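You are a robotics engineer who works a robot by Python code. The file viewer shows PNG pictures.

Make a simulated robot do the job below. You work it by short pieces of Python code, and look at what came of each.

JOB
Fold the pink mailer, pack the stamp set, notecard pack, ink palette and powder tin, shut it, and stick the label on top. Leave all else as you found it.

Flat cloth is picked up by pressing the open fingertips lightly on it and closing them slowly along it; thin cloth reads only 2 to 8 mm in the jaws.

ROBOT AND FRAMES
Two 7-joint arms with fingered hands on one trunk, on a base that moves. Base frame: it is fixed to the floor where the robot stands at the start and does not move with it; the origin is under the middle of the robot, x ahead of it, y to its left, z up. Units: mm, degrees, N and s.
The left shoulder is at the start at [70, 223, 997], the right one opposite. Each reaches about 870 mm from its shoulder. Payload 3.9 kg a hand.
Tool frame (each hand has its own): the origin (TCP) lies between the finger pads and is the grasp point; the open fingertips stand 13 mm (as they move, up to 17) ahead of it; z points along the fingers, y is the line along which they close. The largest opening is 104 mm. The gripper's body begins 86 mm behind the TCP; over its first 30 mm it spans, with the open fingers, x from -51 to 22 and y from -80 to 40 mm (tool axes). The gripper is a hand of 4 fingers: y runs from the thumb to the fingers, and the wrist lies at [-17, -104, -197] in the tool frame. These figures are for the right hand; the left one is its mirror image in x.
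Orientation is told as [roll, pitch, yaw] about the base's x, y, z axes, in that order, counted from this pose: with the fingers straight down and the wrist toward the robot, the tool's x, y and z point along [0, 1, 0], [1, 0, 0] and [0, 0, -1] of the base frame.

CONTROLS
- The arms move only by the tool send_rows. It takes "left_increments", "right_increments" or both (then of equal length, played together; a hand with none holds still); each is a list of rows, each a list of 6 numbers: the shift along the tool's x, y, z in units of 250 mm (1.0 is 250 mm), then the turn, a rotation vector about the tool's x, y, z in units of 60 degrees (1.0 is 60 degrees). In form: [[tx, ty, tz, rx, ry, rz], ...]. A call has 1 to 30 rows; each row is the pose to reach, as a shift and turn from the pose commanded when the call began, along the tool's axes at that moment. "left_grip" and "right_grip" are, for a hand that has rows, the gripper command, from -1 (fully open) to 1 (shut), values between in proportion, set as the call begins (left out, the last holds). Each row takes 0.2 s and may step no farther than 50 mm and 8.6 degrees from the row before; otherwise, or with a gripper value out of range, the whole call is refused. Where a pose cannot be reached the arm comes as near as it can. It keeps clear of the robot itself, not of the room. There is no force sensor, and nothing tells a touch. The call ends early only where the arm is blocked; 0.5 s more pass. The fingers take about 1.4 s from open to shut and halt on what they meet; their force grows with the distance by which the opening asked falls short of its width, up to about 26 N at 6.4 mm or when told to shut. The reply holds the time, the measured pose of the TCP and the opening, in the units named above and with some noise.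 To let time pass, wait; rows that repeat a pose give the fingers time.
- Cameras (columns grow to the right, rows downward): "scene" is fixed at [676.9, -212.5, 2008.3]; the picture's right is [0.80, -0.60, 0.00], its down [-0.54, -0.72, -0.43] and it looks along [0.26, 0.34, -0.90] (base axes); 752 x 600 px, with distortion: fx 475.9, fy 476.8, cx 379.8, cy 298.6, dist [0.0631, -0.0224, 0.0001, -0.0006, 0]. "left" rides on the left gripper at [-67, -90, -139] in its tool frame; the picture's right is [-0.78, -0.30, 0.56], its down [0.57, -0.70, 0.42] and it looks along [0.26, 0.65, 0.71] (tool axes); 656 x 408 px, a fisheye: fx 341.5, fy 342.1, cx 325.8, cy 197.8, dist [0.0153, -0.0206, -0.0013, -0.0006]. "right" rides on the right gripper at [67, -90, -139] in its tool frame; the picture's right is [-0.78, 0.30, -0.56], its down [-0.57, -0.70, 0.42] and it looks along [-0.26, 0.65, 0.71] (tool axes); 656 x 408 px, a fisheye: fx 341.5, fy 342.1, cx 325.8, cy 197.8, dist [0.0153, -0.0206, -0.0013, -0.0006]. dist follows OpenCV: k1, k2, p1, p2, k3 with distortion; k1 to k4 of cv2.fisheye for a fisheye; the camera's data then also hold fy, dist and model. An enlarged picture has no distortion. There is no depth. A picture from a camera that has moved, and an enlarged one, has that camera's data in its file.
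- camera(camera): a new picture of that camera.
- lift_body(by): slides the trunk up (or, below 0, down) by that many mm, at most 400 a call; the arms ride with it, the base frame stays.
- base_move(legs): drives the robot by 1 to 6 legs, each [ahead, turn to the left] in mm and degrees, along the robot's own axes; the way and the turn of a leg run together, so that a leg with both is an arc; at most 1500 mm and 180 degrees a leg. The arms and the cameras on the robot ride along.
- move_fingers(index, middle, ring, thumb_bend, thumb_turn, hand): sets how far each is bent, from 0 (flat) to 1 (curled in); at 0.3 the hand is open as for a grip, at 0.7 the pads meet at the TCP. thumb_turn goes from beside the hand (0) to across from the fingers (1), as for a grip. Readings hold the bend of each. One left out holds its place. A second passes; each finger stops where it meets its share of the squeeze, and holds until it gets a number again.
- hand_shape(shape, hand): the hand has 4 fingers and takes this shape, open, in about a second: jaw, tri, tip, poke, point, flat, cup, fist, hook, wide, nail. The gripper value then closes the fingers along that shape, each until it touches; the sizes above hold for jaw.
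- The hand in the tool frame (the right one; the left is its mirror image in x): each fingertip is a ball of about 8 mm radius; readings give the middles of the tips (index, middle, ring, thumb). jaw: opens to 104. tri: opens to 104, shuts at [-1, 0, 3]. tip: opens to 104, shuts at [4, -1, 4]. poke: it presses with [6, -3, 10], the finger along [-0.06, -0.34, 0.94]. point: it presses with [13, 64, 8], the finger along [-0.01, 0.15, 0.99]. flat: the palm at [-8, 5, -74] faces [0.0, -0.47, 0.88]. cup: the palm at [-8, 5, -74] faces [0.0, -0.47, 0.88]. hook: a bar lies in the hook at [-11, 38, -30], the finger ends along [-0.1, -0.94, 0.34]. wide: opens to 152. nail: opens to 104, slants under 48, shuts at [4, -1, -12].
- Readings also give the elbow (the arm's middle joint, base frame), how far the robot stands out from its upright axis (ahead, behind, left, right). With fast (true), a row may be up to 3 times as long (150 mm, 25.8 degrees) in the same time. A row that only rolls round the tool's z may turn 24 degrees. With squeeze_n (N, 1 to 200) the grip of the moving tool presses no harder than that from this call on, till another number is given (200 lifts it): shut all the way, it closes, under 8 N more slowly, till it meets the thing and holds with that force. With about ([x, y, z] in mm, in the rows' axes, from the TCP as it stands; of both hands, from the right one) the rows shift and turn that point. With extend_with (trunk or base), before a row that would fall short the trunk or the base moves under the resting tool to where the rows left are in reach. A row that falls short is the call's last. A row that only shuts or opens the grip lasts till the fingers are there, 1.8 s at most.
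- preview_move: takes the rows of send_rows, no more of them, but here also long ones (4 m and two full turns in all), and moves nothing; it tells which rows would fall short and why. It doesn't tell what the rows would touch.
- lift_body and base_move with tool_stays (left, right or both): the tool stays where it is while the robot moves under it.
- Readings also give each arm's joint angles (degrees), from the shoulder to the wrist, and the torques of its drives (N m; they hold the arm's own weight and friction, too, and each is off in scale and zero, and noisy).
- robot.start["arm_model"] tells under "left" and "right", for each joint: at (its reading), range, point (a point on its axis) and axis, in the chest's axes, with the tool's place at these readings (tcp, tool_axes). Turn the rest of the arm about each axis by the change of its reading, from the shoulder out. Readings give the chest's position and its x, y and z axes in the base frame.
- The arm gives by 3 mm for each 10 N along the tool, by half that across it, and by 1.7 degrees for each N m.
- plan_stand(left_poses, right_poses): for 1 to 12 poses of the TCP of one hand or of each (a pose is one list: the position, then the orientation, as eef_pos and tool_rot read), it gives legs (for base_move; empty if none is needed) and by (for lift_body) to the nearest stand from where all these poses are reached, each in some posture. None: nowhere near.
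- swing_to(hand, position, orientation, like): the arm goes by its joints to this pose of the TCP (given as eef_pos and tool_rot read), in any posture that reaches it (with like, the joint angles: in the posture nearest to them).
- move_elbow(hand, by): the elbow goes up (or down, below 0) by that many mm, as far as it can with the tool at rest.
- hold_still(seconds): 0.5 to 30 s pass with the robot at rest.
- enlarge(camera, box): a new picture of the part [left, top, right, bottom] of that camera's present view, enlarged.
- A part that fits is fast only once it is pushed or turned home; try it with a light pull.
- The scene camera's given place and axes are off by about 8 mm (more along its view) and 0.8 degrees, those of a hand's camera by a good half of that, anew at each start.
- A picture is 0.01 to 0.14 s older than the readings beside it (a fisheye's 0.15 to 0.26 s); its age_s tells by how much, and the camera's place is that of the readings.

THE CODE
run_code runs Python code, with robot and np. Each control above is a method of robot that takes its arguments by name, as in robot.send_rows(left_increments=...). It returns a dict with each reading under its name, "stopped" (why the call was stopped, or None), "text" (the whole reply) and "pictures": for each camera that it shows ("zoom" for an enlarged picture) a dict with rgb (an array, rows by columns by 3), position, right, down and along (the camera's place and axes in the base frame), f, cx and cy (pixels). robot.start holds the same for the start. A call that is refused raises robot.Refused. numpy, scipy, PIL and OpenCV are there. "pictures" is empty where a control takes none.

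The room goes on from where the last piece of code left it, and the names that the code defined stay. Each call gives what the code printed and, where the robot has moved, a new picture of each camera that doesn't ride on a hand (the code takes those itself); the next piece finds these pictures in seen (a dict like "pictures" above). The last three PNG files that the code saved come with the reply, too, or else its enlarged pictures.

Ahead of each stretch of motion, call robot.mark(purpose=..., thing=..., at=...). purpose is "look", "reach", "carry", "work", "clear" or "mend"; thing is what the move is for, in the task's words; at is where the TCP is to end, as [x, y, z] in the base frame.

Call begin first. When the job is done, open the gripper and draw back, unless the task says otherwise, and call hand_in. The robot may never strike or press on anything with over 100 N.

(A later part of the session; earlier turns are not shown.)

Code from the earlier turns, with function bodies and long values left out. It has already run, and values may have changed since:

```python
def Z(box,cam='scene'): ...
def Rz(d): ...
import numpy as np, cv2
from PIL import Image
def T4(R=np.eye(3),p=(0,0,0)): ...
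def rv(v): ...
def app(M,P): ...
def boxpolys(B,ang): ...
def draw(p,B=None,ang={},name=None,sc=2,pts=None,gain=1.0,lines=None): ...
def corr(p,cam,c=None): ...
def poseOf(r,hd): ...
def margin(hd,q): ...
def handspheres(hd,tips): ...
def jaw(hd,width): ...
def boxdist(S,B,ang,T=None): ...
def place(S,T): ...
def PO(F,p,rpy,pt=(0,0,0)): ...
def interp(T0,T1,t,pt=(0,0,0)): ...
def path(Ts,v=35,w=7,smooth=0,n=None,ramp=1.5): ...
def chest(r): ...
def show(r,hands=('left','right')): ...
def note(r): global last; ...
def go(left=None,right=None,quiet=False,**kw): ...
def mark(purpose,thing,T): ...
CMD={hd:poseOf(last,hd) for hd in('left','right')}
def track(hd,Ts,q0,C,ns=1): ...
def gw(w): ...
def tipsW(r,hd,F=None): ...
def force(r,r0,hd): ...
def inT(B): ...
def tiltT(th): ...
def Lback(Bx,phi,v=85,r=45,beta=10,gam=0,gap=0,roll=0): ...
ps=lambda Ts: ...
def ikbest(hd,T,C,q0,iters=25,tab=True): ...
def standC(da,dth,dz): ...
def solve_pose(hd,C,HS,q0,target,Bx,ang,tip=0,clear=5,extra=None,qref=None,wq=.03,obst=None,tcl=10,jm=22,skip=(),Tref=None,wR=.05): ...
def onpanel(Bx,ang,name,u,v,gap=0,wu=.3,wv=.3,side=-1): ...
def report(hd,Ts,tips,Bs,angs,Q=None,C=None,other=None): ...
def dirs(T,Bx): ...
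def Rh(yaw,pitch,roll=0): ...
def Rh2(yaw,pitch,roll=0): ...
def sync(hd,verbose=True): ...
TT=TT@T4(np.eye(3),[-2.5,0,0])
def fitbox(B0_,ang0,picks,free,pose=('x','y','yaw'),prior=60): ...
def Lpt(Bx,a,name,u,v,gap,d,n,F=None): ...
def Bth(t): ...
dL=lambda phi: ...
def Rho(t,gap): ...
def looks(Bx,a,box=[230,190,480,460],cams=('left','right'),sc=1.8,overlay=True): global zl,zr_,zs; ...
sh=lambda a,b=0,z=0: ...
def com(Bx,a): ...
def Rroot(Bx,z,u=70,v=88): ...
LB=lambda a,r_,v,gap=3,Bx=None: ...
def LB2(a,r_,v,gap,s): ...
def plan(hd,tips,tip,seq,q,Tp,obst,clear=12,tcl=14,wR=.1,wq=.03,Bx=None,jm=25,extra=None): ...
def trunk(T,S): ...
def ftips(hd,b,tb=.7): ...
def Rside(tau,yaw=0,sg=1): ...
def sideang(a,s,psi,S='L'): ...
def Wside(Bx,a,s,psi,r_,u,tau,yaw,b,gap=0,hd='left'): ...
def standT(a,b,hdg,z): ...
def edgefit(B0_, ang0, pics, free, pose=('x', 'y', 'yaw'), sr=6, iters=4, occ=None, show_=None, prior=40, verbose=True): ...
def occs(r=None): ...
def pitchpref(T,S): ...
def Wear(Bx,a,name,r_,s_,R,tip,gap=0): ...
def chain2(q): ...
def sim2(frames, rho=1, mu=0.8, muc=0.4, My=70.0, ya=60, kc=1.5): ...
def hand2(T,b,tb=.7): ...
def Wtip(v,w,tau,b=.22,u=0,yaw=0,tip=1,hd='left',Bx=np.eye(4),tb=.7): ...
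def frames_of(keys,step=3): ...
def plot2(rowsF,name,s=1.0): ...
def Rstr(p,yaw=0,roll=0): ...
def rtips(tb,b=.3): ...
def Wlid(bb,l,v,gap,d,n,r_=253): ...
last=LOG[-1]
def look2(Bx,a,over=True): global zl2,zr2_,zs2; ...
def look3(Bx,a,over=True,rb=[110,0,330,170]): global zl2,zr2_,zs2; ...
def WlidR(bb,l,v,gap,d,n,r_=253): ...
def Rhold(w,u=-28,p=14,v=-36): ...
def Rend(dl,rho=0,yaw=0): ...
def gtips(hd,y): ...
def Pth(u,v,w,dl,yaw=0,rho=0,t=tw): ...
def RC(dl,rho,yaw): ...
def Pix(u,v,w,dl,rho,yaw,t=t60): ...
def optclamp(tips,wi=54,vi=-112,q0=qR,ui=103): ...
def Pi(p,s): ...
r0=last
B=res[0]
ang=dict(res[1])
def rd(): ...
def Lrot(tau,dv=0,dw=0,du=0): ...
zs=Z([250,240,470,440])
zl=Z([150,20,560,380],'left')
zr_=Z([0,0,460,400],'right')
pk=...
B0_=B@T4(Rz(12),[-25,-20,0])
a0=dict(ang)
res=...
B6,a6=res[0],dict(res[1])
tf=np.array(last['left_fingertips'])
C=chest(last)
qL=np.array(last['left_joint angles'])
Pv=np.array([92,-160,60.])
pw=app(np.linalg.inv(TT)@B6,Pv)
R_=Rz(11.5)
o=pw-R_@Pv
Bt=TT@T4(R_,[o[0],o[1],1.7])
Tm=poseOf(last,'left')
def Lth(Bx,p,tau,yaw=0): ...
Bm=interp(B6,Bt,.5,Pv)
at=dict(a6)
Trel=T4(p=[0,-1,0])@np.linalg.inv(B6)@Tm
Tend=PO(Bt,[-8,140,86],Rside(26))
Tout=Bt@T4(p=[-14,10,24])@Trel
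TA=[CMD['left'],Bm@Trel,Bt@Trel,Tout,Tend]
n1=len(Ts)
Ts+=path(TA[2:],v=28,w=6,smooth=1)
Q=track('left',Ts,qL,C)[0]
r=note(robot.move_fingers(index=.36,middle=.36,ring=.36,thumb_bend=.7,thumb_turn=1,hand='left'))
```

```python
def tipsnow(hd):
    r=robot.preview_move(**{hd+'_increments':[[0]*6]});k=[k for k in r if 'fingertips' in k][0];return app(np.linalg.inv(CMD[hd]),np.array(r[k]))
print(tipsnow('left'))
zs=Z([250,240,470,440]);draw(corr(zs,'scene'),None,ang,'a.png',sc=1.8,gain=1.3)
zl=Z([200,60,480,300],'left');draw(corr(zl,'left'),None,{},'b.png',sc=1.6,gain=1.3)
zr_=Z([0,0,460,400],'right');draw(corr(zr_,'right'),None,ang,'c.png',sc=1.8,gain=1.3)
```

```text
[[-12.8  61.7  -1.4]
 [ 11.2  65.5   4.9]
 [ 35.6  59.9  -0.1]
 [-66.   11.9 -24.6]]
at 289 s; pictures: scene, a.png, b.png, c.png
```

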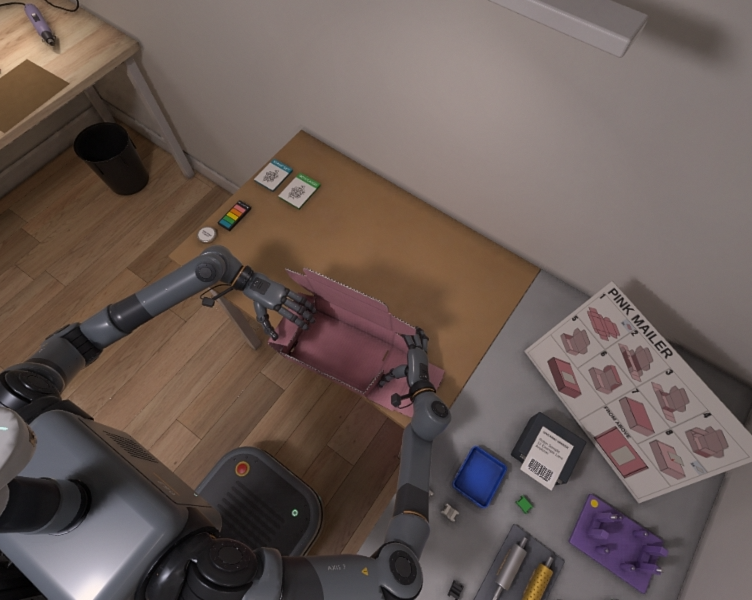

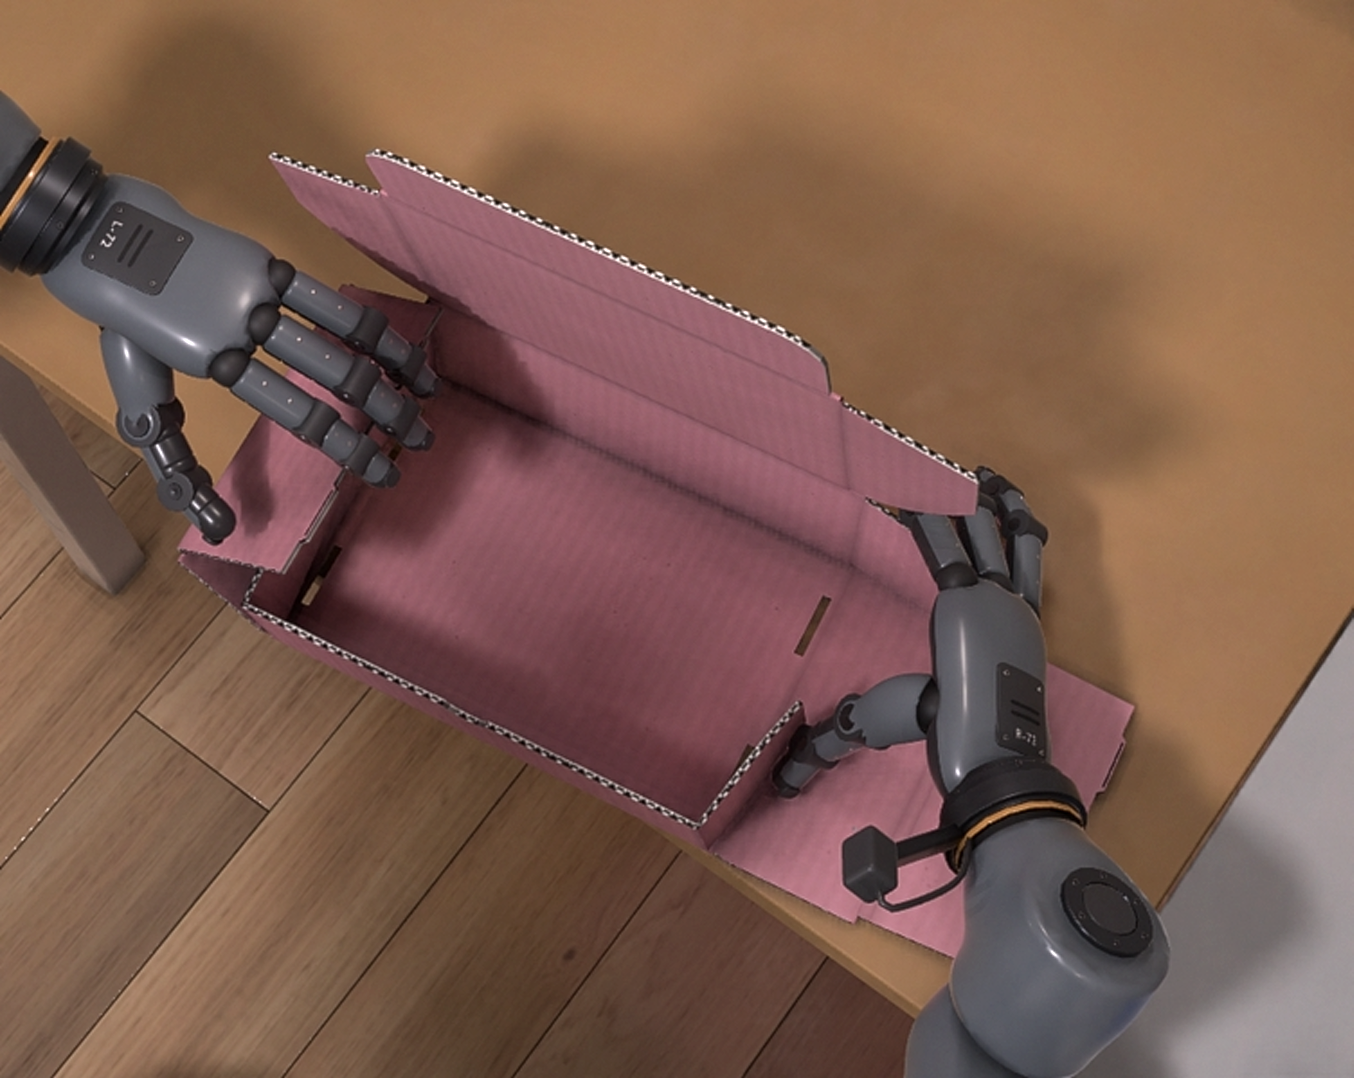

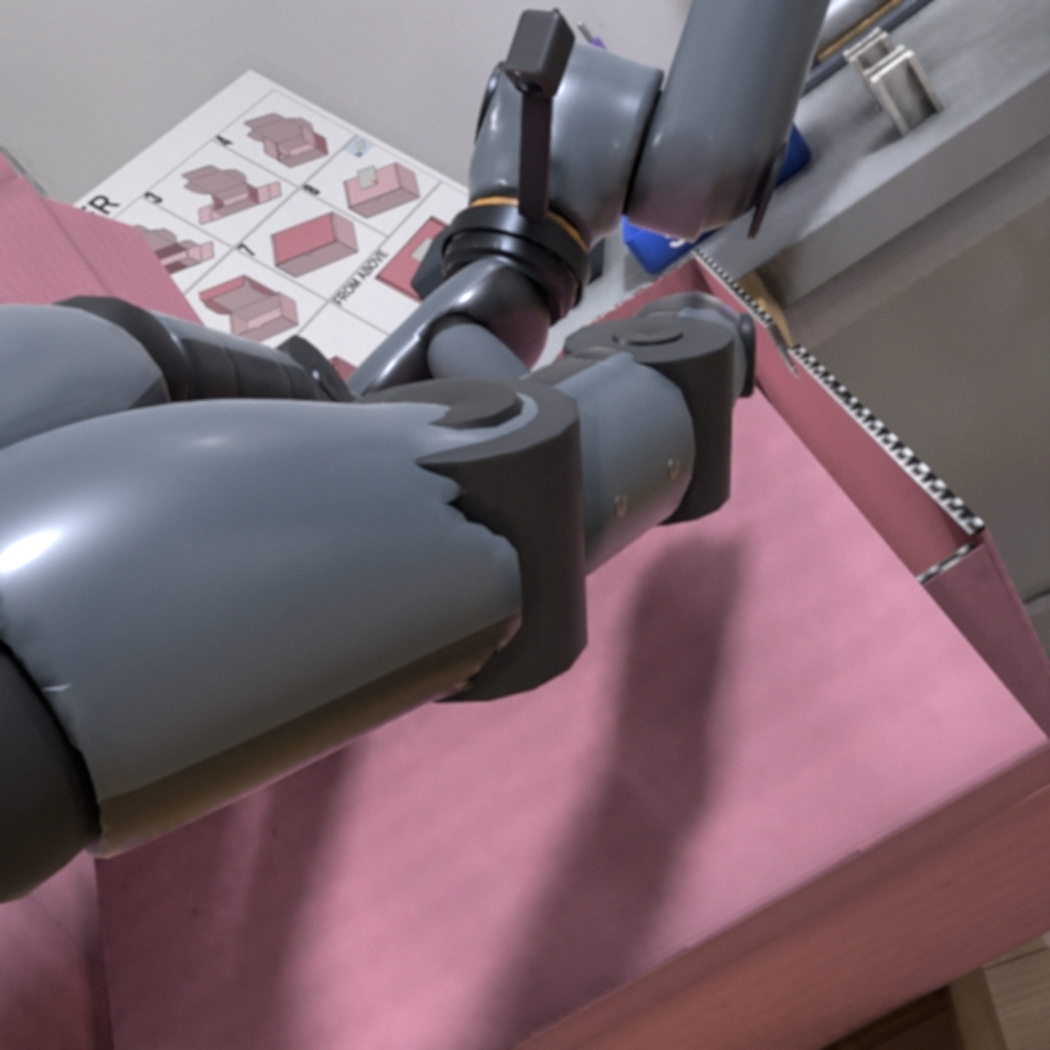

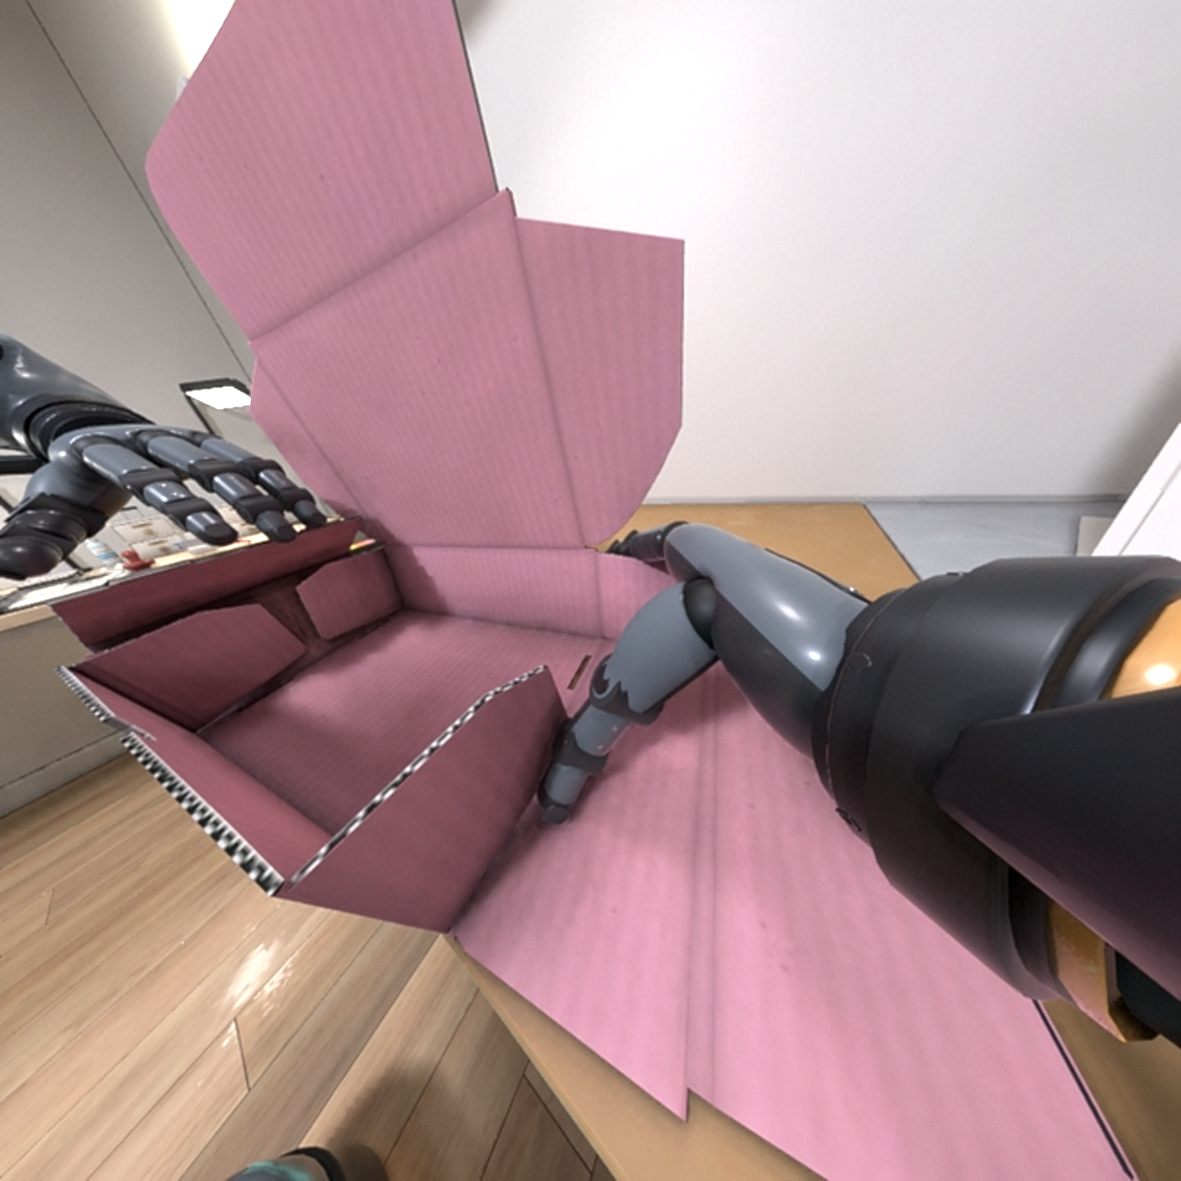

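```python
pk=[(zs,'scene',1.8,[((245,603),'F',(-151,117.5)),((698,827),'F',(-151,-117.5)),((707,849),'F',(-78.5,-117.5)),
 ((285,572),'iL',(-73,270.5)),((303,541),'iL',(-55,273.6)),((334,490),'iL',(-28.5,273.6)),((180,549),'iL',(-76,199.7)),((344,286),'iL',(76,199.7)),((440,306),'iL',(73,270.5)),
 ((1134,706),'iR',(73,-270.5)),((853,922),'sR',(-80,-193.5)),((827,598),'base',(57.7,-113.9)),((799,654),'base',(25.5,-113.9)),((336,547),'base',(-25.5,113.9)),((307,606),'base',(-57.7,113.9)),
 ((271,155),'fL',(276,172.7)),((978,479),'fR',(276,-172.7)),((381,191),'lid',(304.7,109.7)),((840,397),'lid',(304.7,-109.7)),((866,498),'B',(151,-117.5)),((802,703),'eFR',(-133.3,-191.5))]),
 (zr_,'right',1.8,[((686,1120),'sR',(-80,-193.5)),((278,890),'F',(-151,-117.5)),((450,933),'F',(-78.5,-117.5)),((60,668),'F',(-151,117.5)),((200,730),'F',(-78.5,117.5)),((403,608),'B',(78.5,117.5)),((683,240),'fR',(276,-172.7)),((507,188),'lid',(304.7,-109.7)),((250,343),'lid',(304.7,109.7)),((545,667),'eFR',(-133.3,-191.5)),((53,600),'iL',(-73,270.5)),((360,520),'iL',(73,270.5)),((592,550),'B',(151,-117.5))])]
a0=dict(at);a0.update(sL=58,iL=90,F=75,B=80)
res=fitbox(Bt@T4(p=[-15,0,0]),a0,pk,['F','B','lid','sL','iL','eFR','sR','fR','fL'],pose=('x','y','z','roll','pitch','yaw'))
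print(inT(res[0]),{k:round(float(v),1) for k,v in res[1].items()})
print(tipsW(last,'left',res[0]),tipsW(last,'right',res[0]))
draw(corr(zs,'scene'),res[0],res[1],'a.png',sc=1.8,gain=1.3)
draw(corr(zr_,'right'),res[0],res[1],'c.png',sc=1.5,gain=1.3)
```

```text
mm [1.9 0.9 1.5 2.3 1.3 0.5 1.8 1.7 0.8 1.4 0.5 1.1 0.4 2.  2.5 1.2 0.4 1.9 1.3 1.1 0.9]
  mm [1.5 0.4 4.1 1.6 6.7 4.1 1.8 1.9 1.9 0.2 5.7 4.3 2.7]
{'x': (5.6, 0.3), 'y': (3.5, 0.4), 'z': (1.7, 0.3), 'roll': (0.2, 0.1), 'pitch': (-0.1, 0.2), 'yaw': (-1.9, 0.1), 'F': (82.9, 0.3), 'B': (83.5, 1.2), 'lid': (13.6, 1.7), 'sL': (59.0, 0.7), 'iL': (80.9, 1.1), 'eFR': (77.3, 1.0), 'sR': (1.0, 1.8), 'fR': (-1.4, 1.4), 'fL': (-1.6, 1.6)}
(array([ 62.9, -70.4,   3.4]), array([ 0.2, -0.1,  9.6])) {'B': 83.5, 'lid': 13.6, 'eBL': 90.0, 'eBR': -1.0, 'F': 82.9, 'eFL': 90.0, 'eFR': 77.3, 'sL': 59.0, 'rL': 10.0, 'iL': 80.9, 'T': 0.5, 'sR': 1.0, 'fR': -1.4, 'fL': -1.6}
[[-14.   80.3 112.9]
 [ 10.1  75.6 109.1]
 [ 33.8  83.1 110.8]
 [-68.5 134.8 112.3]] [[ 117.1 -119.1   52.4]
 [ 126.9 -131.3   32.2]
 [ 136.7 -162.    27.3]
 [ -30.7 -139.9    9.1]]
at 289 s; pictures: a.png, c.png
```

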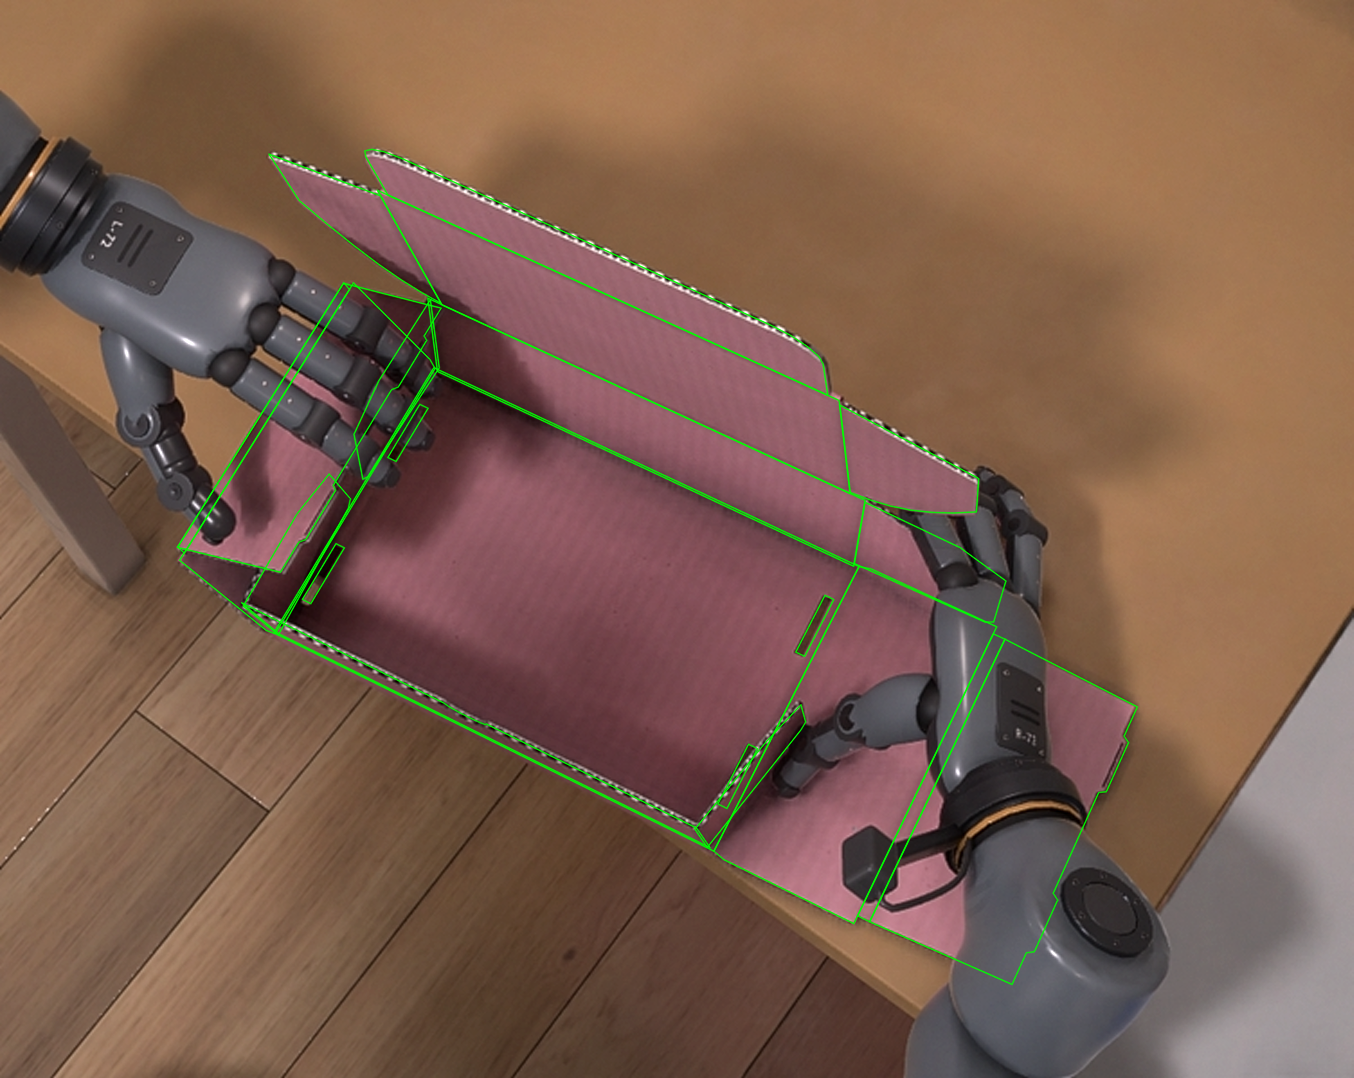

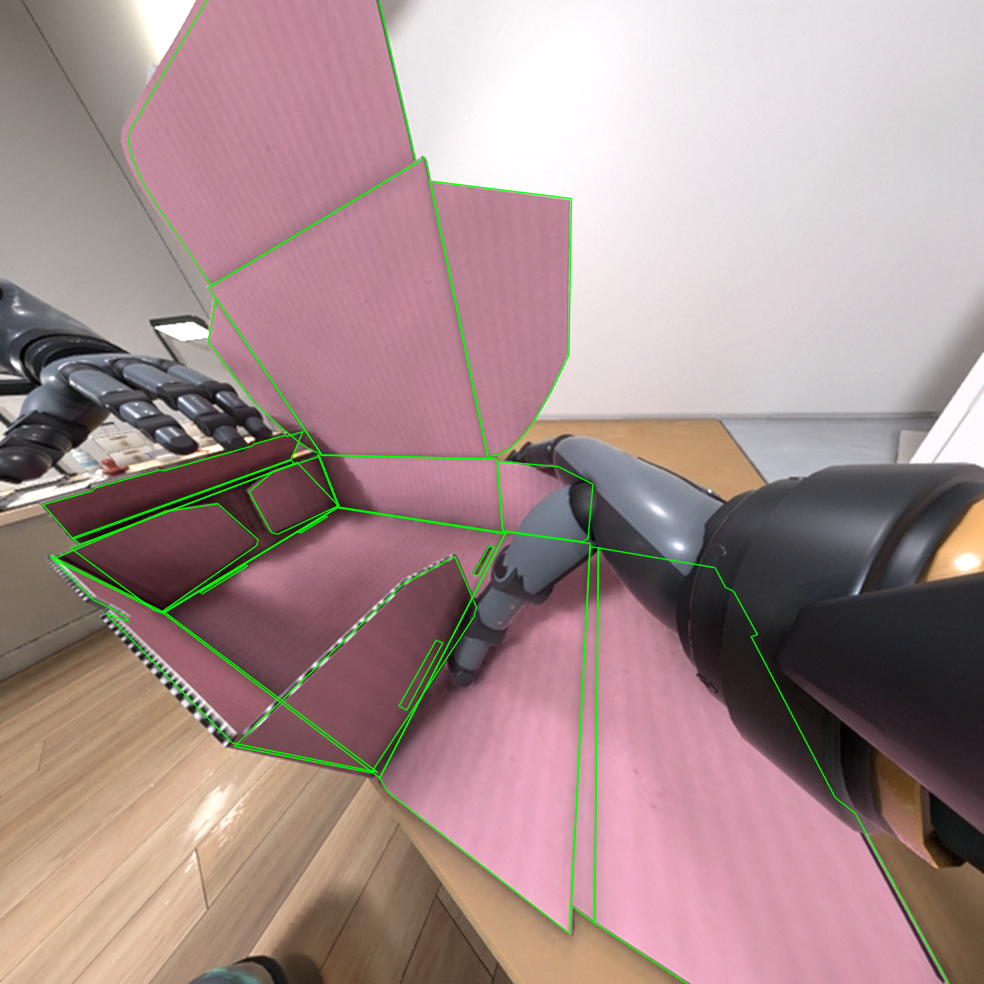

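```python
t_=inT(res[0]);B=TT@T4(Rz(t_[1][2]),[t_[0][0],t_[0][1],1.7]);Bi=np.linalg.inv(B);ang=dict(res[1]);ang.update(sR=0,fL=0,fR=0)
j46=jaw('left',46);print(j46,gw(46))
def Lt(v,w,tau,u=-8): return PO(B,[u,v,w],Rside(tau),j46[3])
keys=[CMD['left'],Lt(176,56,38),Lt(172,54,40),Lt(152,54,38),Lt(136,48,34),Lt(126.5,40,30),Lt(124.5,30,28)]
Ts=path(keys[:3],n=4)+path(keys[2:],v=11,w=4,smooth=.7)
qL=np.array(last['left_joint angles']);C=chest(last);Q=track('left',Ts,qL,C)[0]
for T,q in zip(Ts,Q):
    p=app(Bi@T,j46);print(p[[1,3],1:].round(0).tolist(),round(margin('left',q)),{n:round(v.min()) for n,v in boxdist(place(handspheres('left',j46),T),B,ang).items() if n in('fL','lid')})
mark('mend','pink mailer left side wall',Ts[-1])
r=note(robot.hand_shape(shape='jaw',hand='left'));print(r['left_fingertips'],r['left_shape']);rl0=r
r=go(left=Ts,left_grip=gw(46))
show(r,['right']);print(force(r,rl0,'left'),force(r,r0,'right'));print(tipsW(r,'left',B),tipsW(r,'right',B))
ang.update(sL=90,iL=110)
zs=Z([268,285,338,375]);draw(corr(zs,'scene'),B,ang,'a.png',sc=1.6,gain=1.7)
zr_=Z([0,0,460,400],'right');draw(corr(zr_,'right'),B,ang,'c.png',sc=1.6,gain=1.4)
```

```text
[[ -9.4  30.6   3.7]
 [ 11.   31.    4.1]
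 [ 32.2  30.8   0. ]
 [ -0.  -31.5   2.1]] 0.11538461538461542
[[110.0, 96.0], [166.0, 68.0]] 38 {'lid': 36, 'fL': 29}
[[118.0, 94.0], [171.0, 62.0]] 41 {'lid': 42, 'fL': 32}
[[125.0, 93.0], [176.0, 56.0]] 44 {'lid': 48, 'fL': 37}
[[123.0, 93.0], [172.0, 54.0]] 45 {'lid': 48, 'fL': 37}
[[120.0, 92.0], [169.0, 54.0]] 45 {'lid': 47, 'fL': 36}
[[110.0, 92.0], [160.0, 54.0]] 45 {'lid': 43, 'fL': 35}
[[100.0, 89.0], [150.0, 53.0]] 44 {'lid': 41, 'fL': 35}
[[90.0, 85.0], [142.0, 50.0]] 44 {'lid': 40, 'fL': 35}
[[81.0, 79.0], [134.0, 46.0]] 43 {'lid': 40, 'fL': 34}
[[74.0, 71.0], [128.0, 41.0]] 43 {'lid': 39, 'fL': 34}
[[69.0, 61.0], [125.0, 33.0]] 43 {'lid': 39, 'fL': 35}
[[68.0, 58.0], [124.0, 30.0]] 44 {'lid': 39, 'fL': 35}
[[-11.4, 58.0, 3.2], [11.0, 60.1, 4.7], [35.1, 60.7, -0.1], [-5.0, -55.6, 2.9]] jaw
t 292.6 stopped None chest [302.5, 45.7, 1205.9]
left table [37.3 30.2 55. ] [ -0.1 -27.5 -80.1] err(table) [-1.4  5.6  6.7] rot [ 0.5  0.1 -0.3] w 46.9
   q [16.1, 33.5, -21.1, 101.6, 90.0, -62.2, -58.7] tau [10.04, -0.28, 1.26, 5.71, 0.76, 1.0, -0.19] 
   tips [[-8.7, 26.0, 2.5], [10.6, 23.3, 4.0], [32.3, 24.6, -0.3], [1.2, -40.2, 2.1]] [0.57, 0.58, 0.58, 0.52, 1.0]
t 292.6 stopped None chest [302.5, 45.7, 1205.9]
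right table [ 133.7 -192.4   22.6] [ 48.7 -14.5  11.1] err(table) [ 0.7 -6.7  3. ] rot [-0.2  0.1  0.5] w 139.3
   q [31.7, 53.8, -63.8, 72.3, -0.8, 25.7, 107.3] tau [14.53, 3.44, 6.41, 4.08, -0.85, 0.75, -0.21] 
   tips [[13.7, 69.8, -2.6], [-10.8, 75.6, 1.3], [-36.7, 82.8, -17.2], [0.8, -82.8, -13.5]] [0.23, 0.2, 0.12, 0.0, 0.96]
[-3.5 12.8 10.3] [ -1.7 -13.8  10.1]
[[-17.   79.2  63.1]
 [  2.3  81.   60.5]
 [ 24.   81.9  64.9]
 [ -7.4 138.1  32.9]] [[ 113.9 -123.4   50. ]
 [ 125.1 -136.3   31.1]
 [ 134.6 -167.1   25.9]
 [ -32.8 -143.8    9.4]]
at 293 s; pictures: scene, a.png, c.png
```

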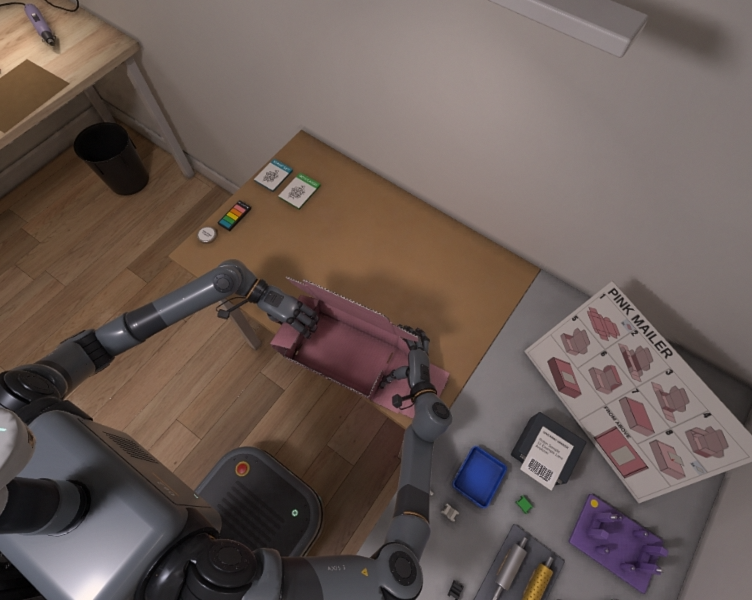

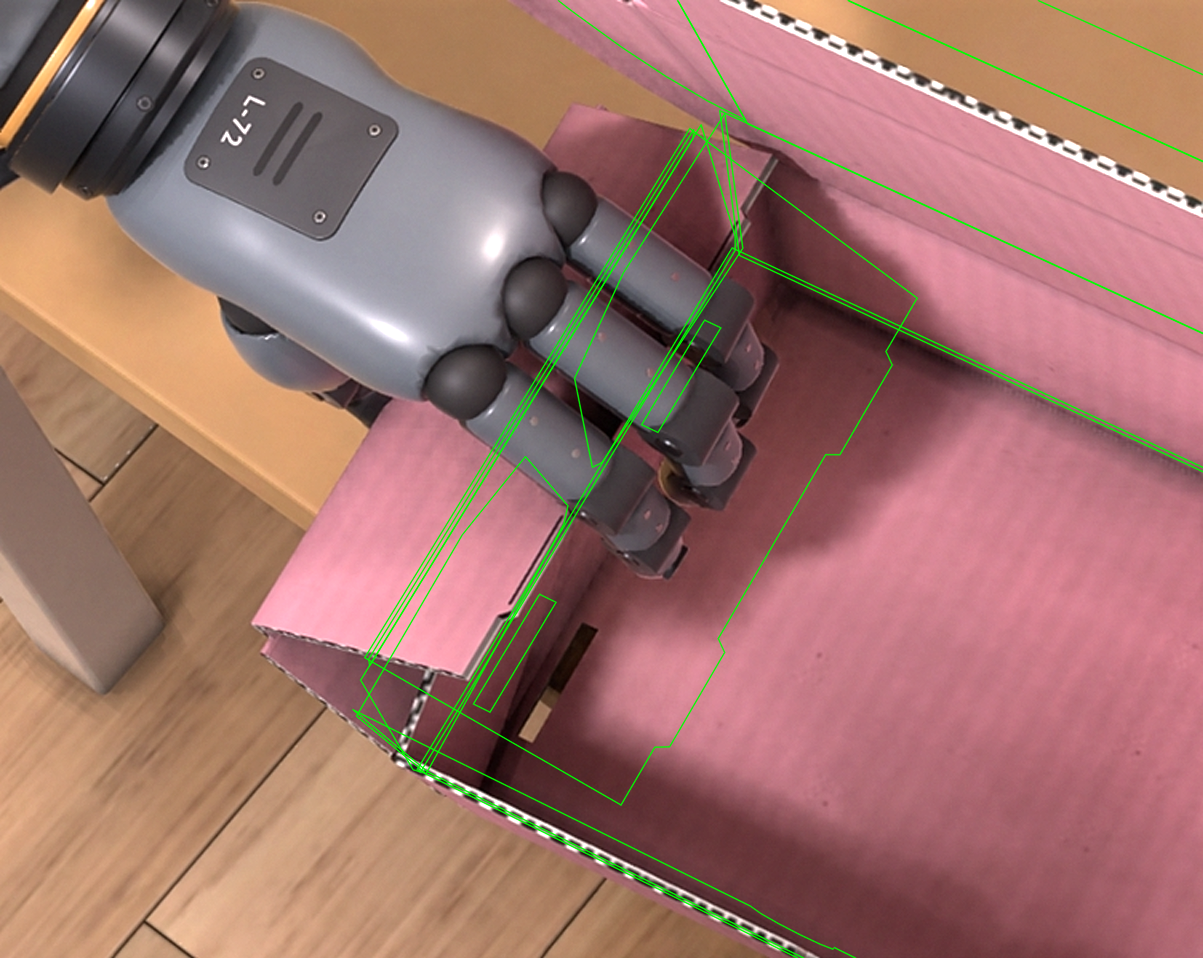

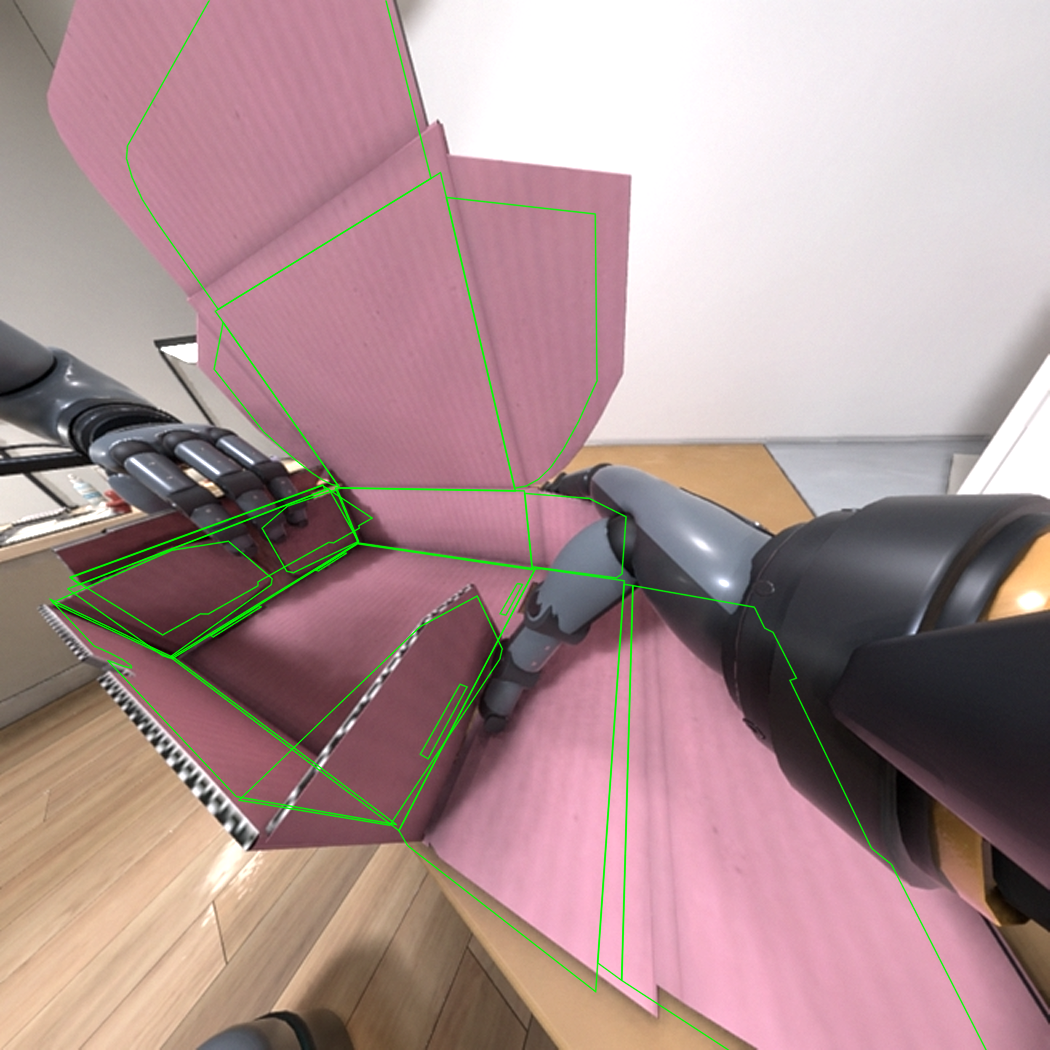

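```python
zs=Z([250,240,470,440]);draw(corr(zs,'scene'),None,ang,'a.png',sc=1.8,gain=1.3)
zl=Z([200,20,560,340],'left');draw(corr(zl,'left'),None,{},'b.png',sc=1.6,gain=1.3)
zr_=Z([0,0,460,400],'right');draw(corr(zr_,'right'),None,ang,'c.png',sc=1.8,gain=1.3)
```

```text
at 293 s; pictures: a.png, b.png, c.png
```

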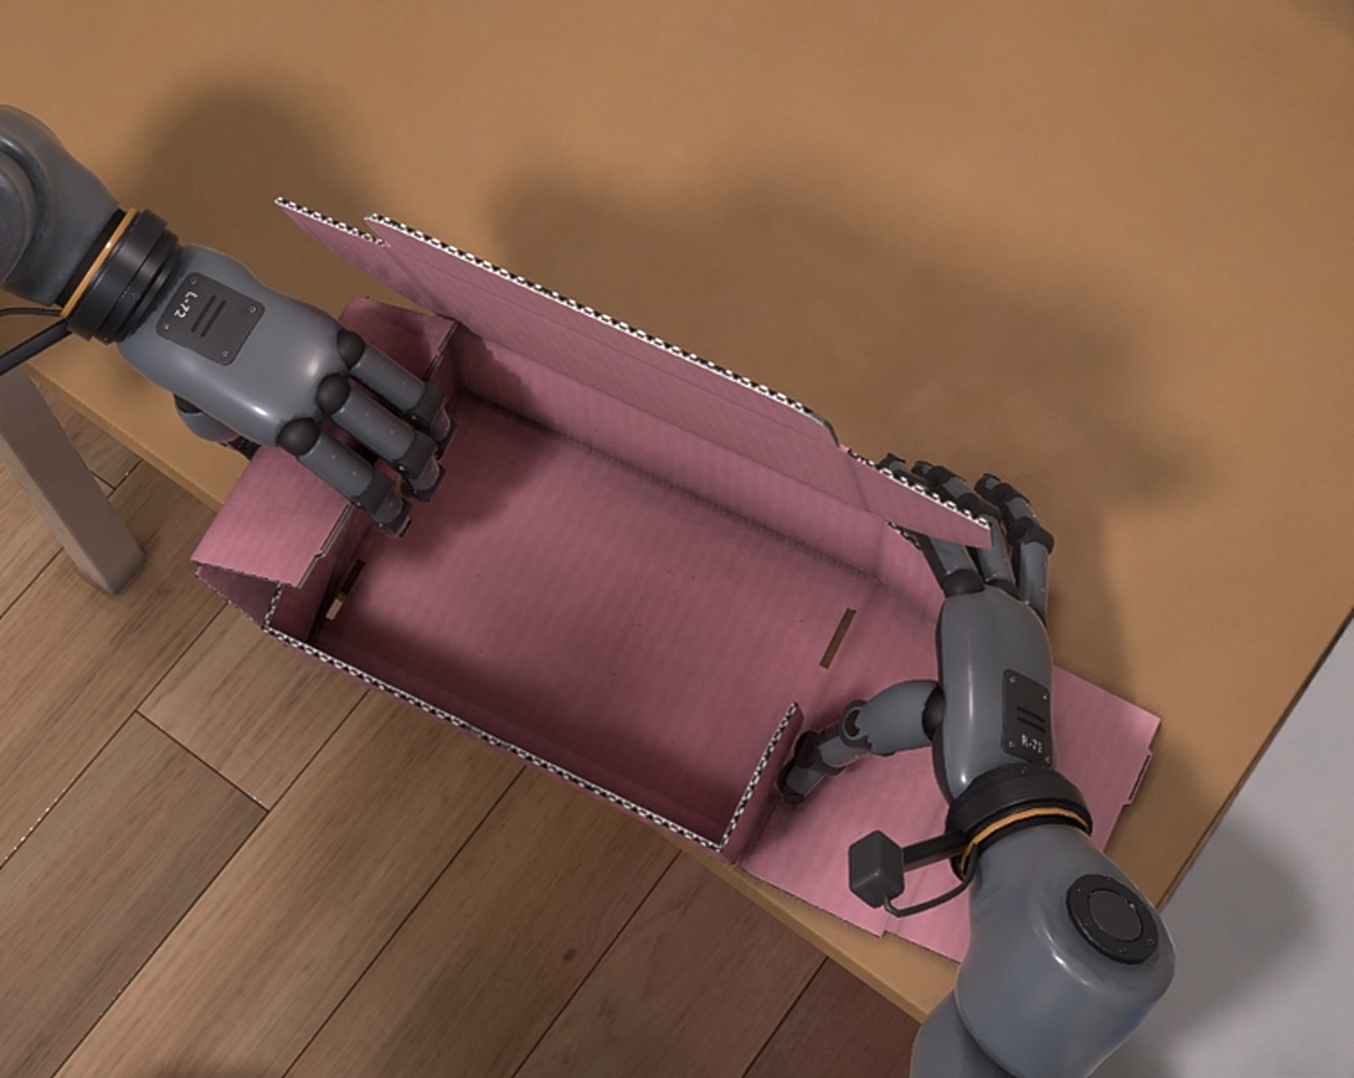

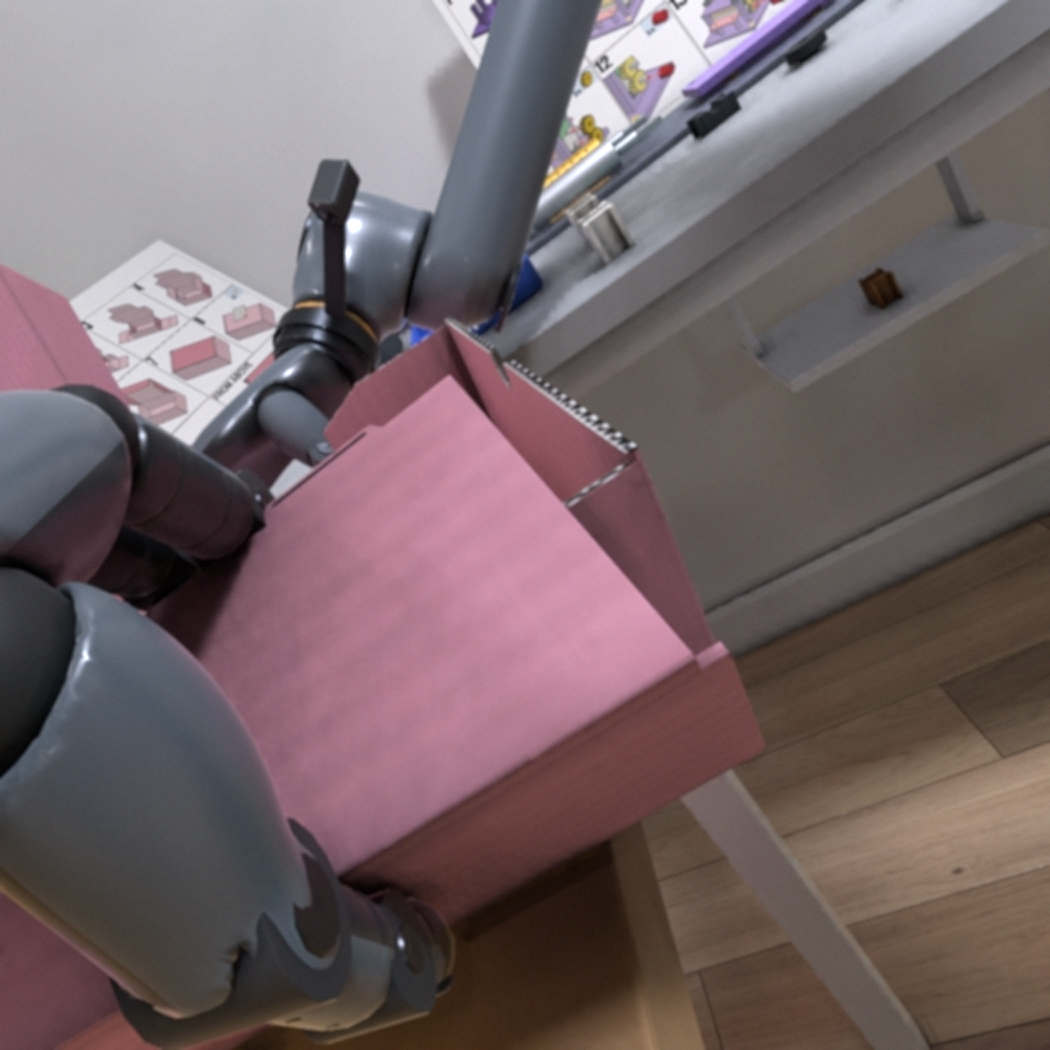

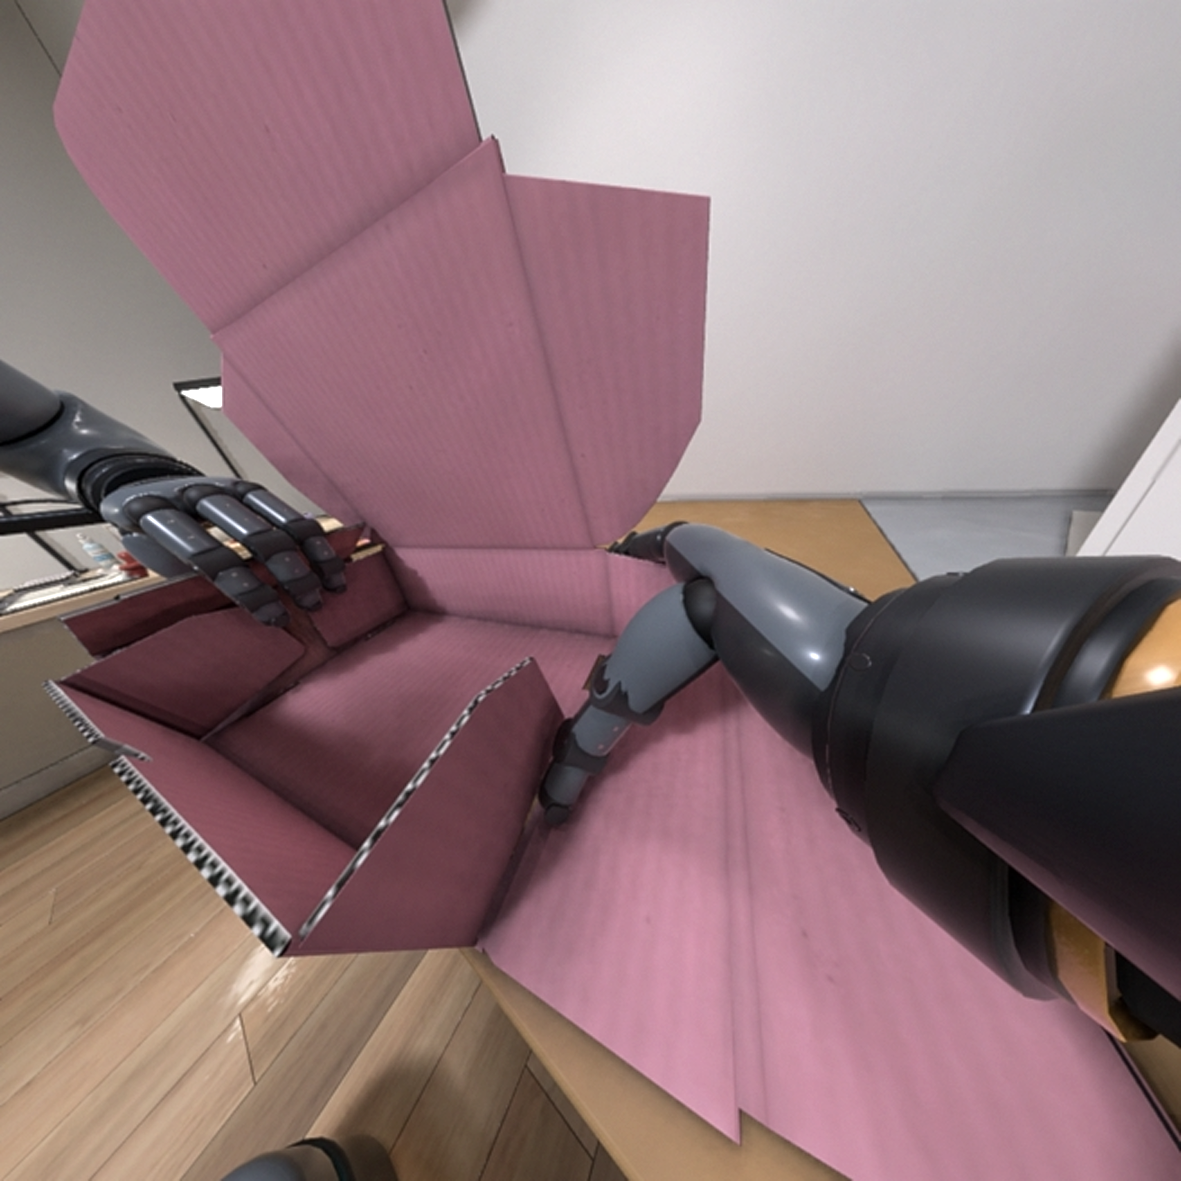

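```python
pk=[(zs,'scene',1.8,[((265,627),'F',(-151,117.5)),((719,849),'F',(-151,-117.5)),((736,864),'F',(-78.5,-117.5)),
 ((299,586),'iL',(-73,270.5)),((319,556),'iL',(-55,273.6)),((351,504),'iL',(-28.5,273.6)),((193,560),'iL',(-76,199.7)),((352,297),'iL',(76,199.7)),((455,322),'iL',(73,270.5)),
 ((1161,718),'iR',(73,-270.5)),((882,937),'sR',(-80,-193.5)),((852,610),'base',(57.7,-113.9)),((824,666),'base',(25.5,-113.9)),((360,561),'base',(-25.5,113.9)),((330,620),'base',(-57.7,113.9)),
 ((277,200),'fL',(276,172.7)),((990,522),'fR',(276,-172.7)),((384,243),'lid',(304.7,109.7)),((847,448),'lid',(304.7,-109.7)),((888,521),'B',(151,-117.5)),((793,704),'eFR',(-133.3,-191.5))]),
 (zl,'left',1.6,[((450,376),'iL',(-73,270.5)),((694,658),'iL',(-76,199.7)),((724,643),'sL',(-80,193.5)),((763,748),'sL',(-80,126)),((633,450),'F',(-151,117.5)),((449,321),'F',(-151,-117.5))]),
 (zr_,'right',1.8,[((740,1143),'sR',(-80,-193.5)),((287,950),'F',(-151,-117.5)),((480,947),'F',(-78.5,-117.5)),((50,683),'F',(-151,117.5)),((205,738),'F',(-78.5,117.5)),((408,610),'B',(78.5,117.5)),((709,198),'fR',(276,-172.7)),((494,137),'lid',(304.7,-109.7)),((212,333),'lid',(304.7,109.7)),((531,658),'eFR',(-133.3,-191.5)),((63,617),'iL',(-73,270.5)),((365,525),'iL',(73,270.5)),((604,550),'B',(151,-117.5))])]
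a0=dict(ang);a0.update(sL=58,iL=85,F=78,B=86)
res=fitbox(B@T4(p=[0,-10,0]),a0,pk,['F','B','lid','sL','iL','rL','eFR'],pose=('x','y','yaw'))
print(inT(res[0]),{k:round(float(v),1) for k,v in res[1].items()})
B,ang=res[0],dict(res[1]);Bi=np.linalg.inv(B)
print(tipsW(last,'left',B),tipsW(last,'right',B))
def sec(scenes,name,s=2.2,c=(120,70),size=420):
    ims=[]
    for (a,Ss) in scenes:
        im=np.full((size,size,3),255,np.uint8)
        f=lambda P:np.round(np.stack([size/2-(P[:,1]-c[0])*s,size/2-(P[:,2]-c[1])*s],1)).astype(np.int32)
        for S in Ss:
            for uv,r_ in zip(f(S[:,:3]),S[:,3]): cv2.circle(im,tuple(int(x) for x in uv),int(r_*s),(0,0,220),1,cv2.LINE_AA)
        for P in boxpolys(np.eye(4),a).values(): cv2.polylines(im,[f(P)],True,(230,0,120),1,cv2.LINE_AA)
        im[:,0]=0;im[0]=0;ims.append(im)
    while len(ims)%3: ims.append(np.full((size,size,3),255,np.uint8))
    Image.fromarray(np.vstack([np.hstack(ims[i:i+3]) for i in range(0,len(ims),3)])).save(name)
tl_=np.array(last['left_fingertips'])
sec([(ang,[place(handspheres('left',tl_),Bi@poseOf(last,'left'))]),(ang,[place(handspheres('left',j46),Bi@keys[1])]),(ang,[place(handspheres('left',jaw('left',104)),Bi@keys[0])])],'a.png')
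```

```text
mm [2.  1.9 2.7 1.2 2.9 1.2 0.7 2.8 1.2 1.2 1.2 1.8 1.2 2.5 2.8 1.9 1.3 1.9 0.6 2.5 1.9]
  mm [1.8 1.7 2.  1.7 2.3 3.4]
  mm [4.7 1.6 1.5 1.9 9.6 5.  1.  4.2 9.2 2.3 7.  1.3 3.6]
{'x': (0.6, 0.3), 'y': (-3.6, 0.3), 'yaw': (0.3, 0.1), 'F': (80.3, 0.4), 'B': (89.8, 1.3), 'lid': (11.3, 1.9), 'sL': (55.2, 1.3), 'iL': (103.6, 17.4), 'rL': (-8.3, 18.8), 'eFR': (89.8, 1.0)}
(array([ 65.7, -83.7,   1.7]), array([0. , 0. , 9.9])) {'B': 89.8, 'lid': 11.3, 'eBL': 90.0, 'eBR': -1.0, 'F': 80.3, 'eFL': 90.0, 'eFR': 89.8, 'sL': 55.2, 'rL': -8.3, 'iL': 103.6, 'T': 0.5, 'sR': 0.0, 'fR': 0.0, 'fL': 0.0}
[[-17.   92.9  63.1]
 [  2.3  94.6  60.5]
 [ 24.   95.4  64.9]
 [ -7.2 151.8  32.9]] [[ 112.7 -110.4   50. ]
 [ 123.8 -123.4   31.1]
 [ 133.2 -154.2   25.9]
 [ -34.1 -130.     9.4]]
at 293 s; pictures: a.png
```

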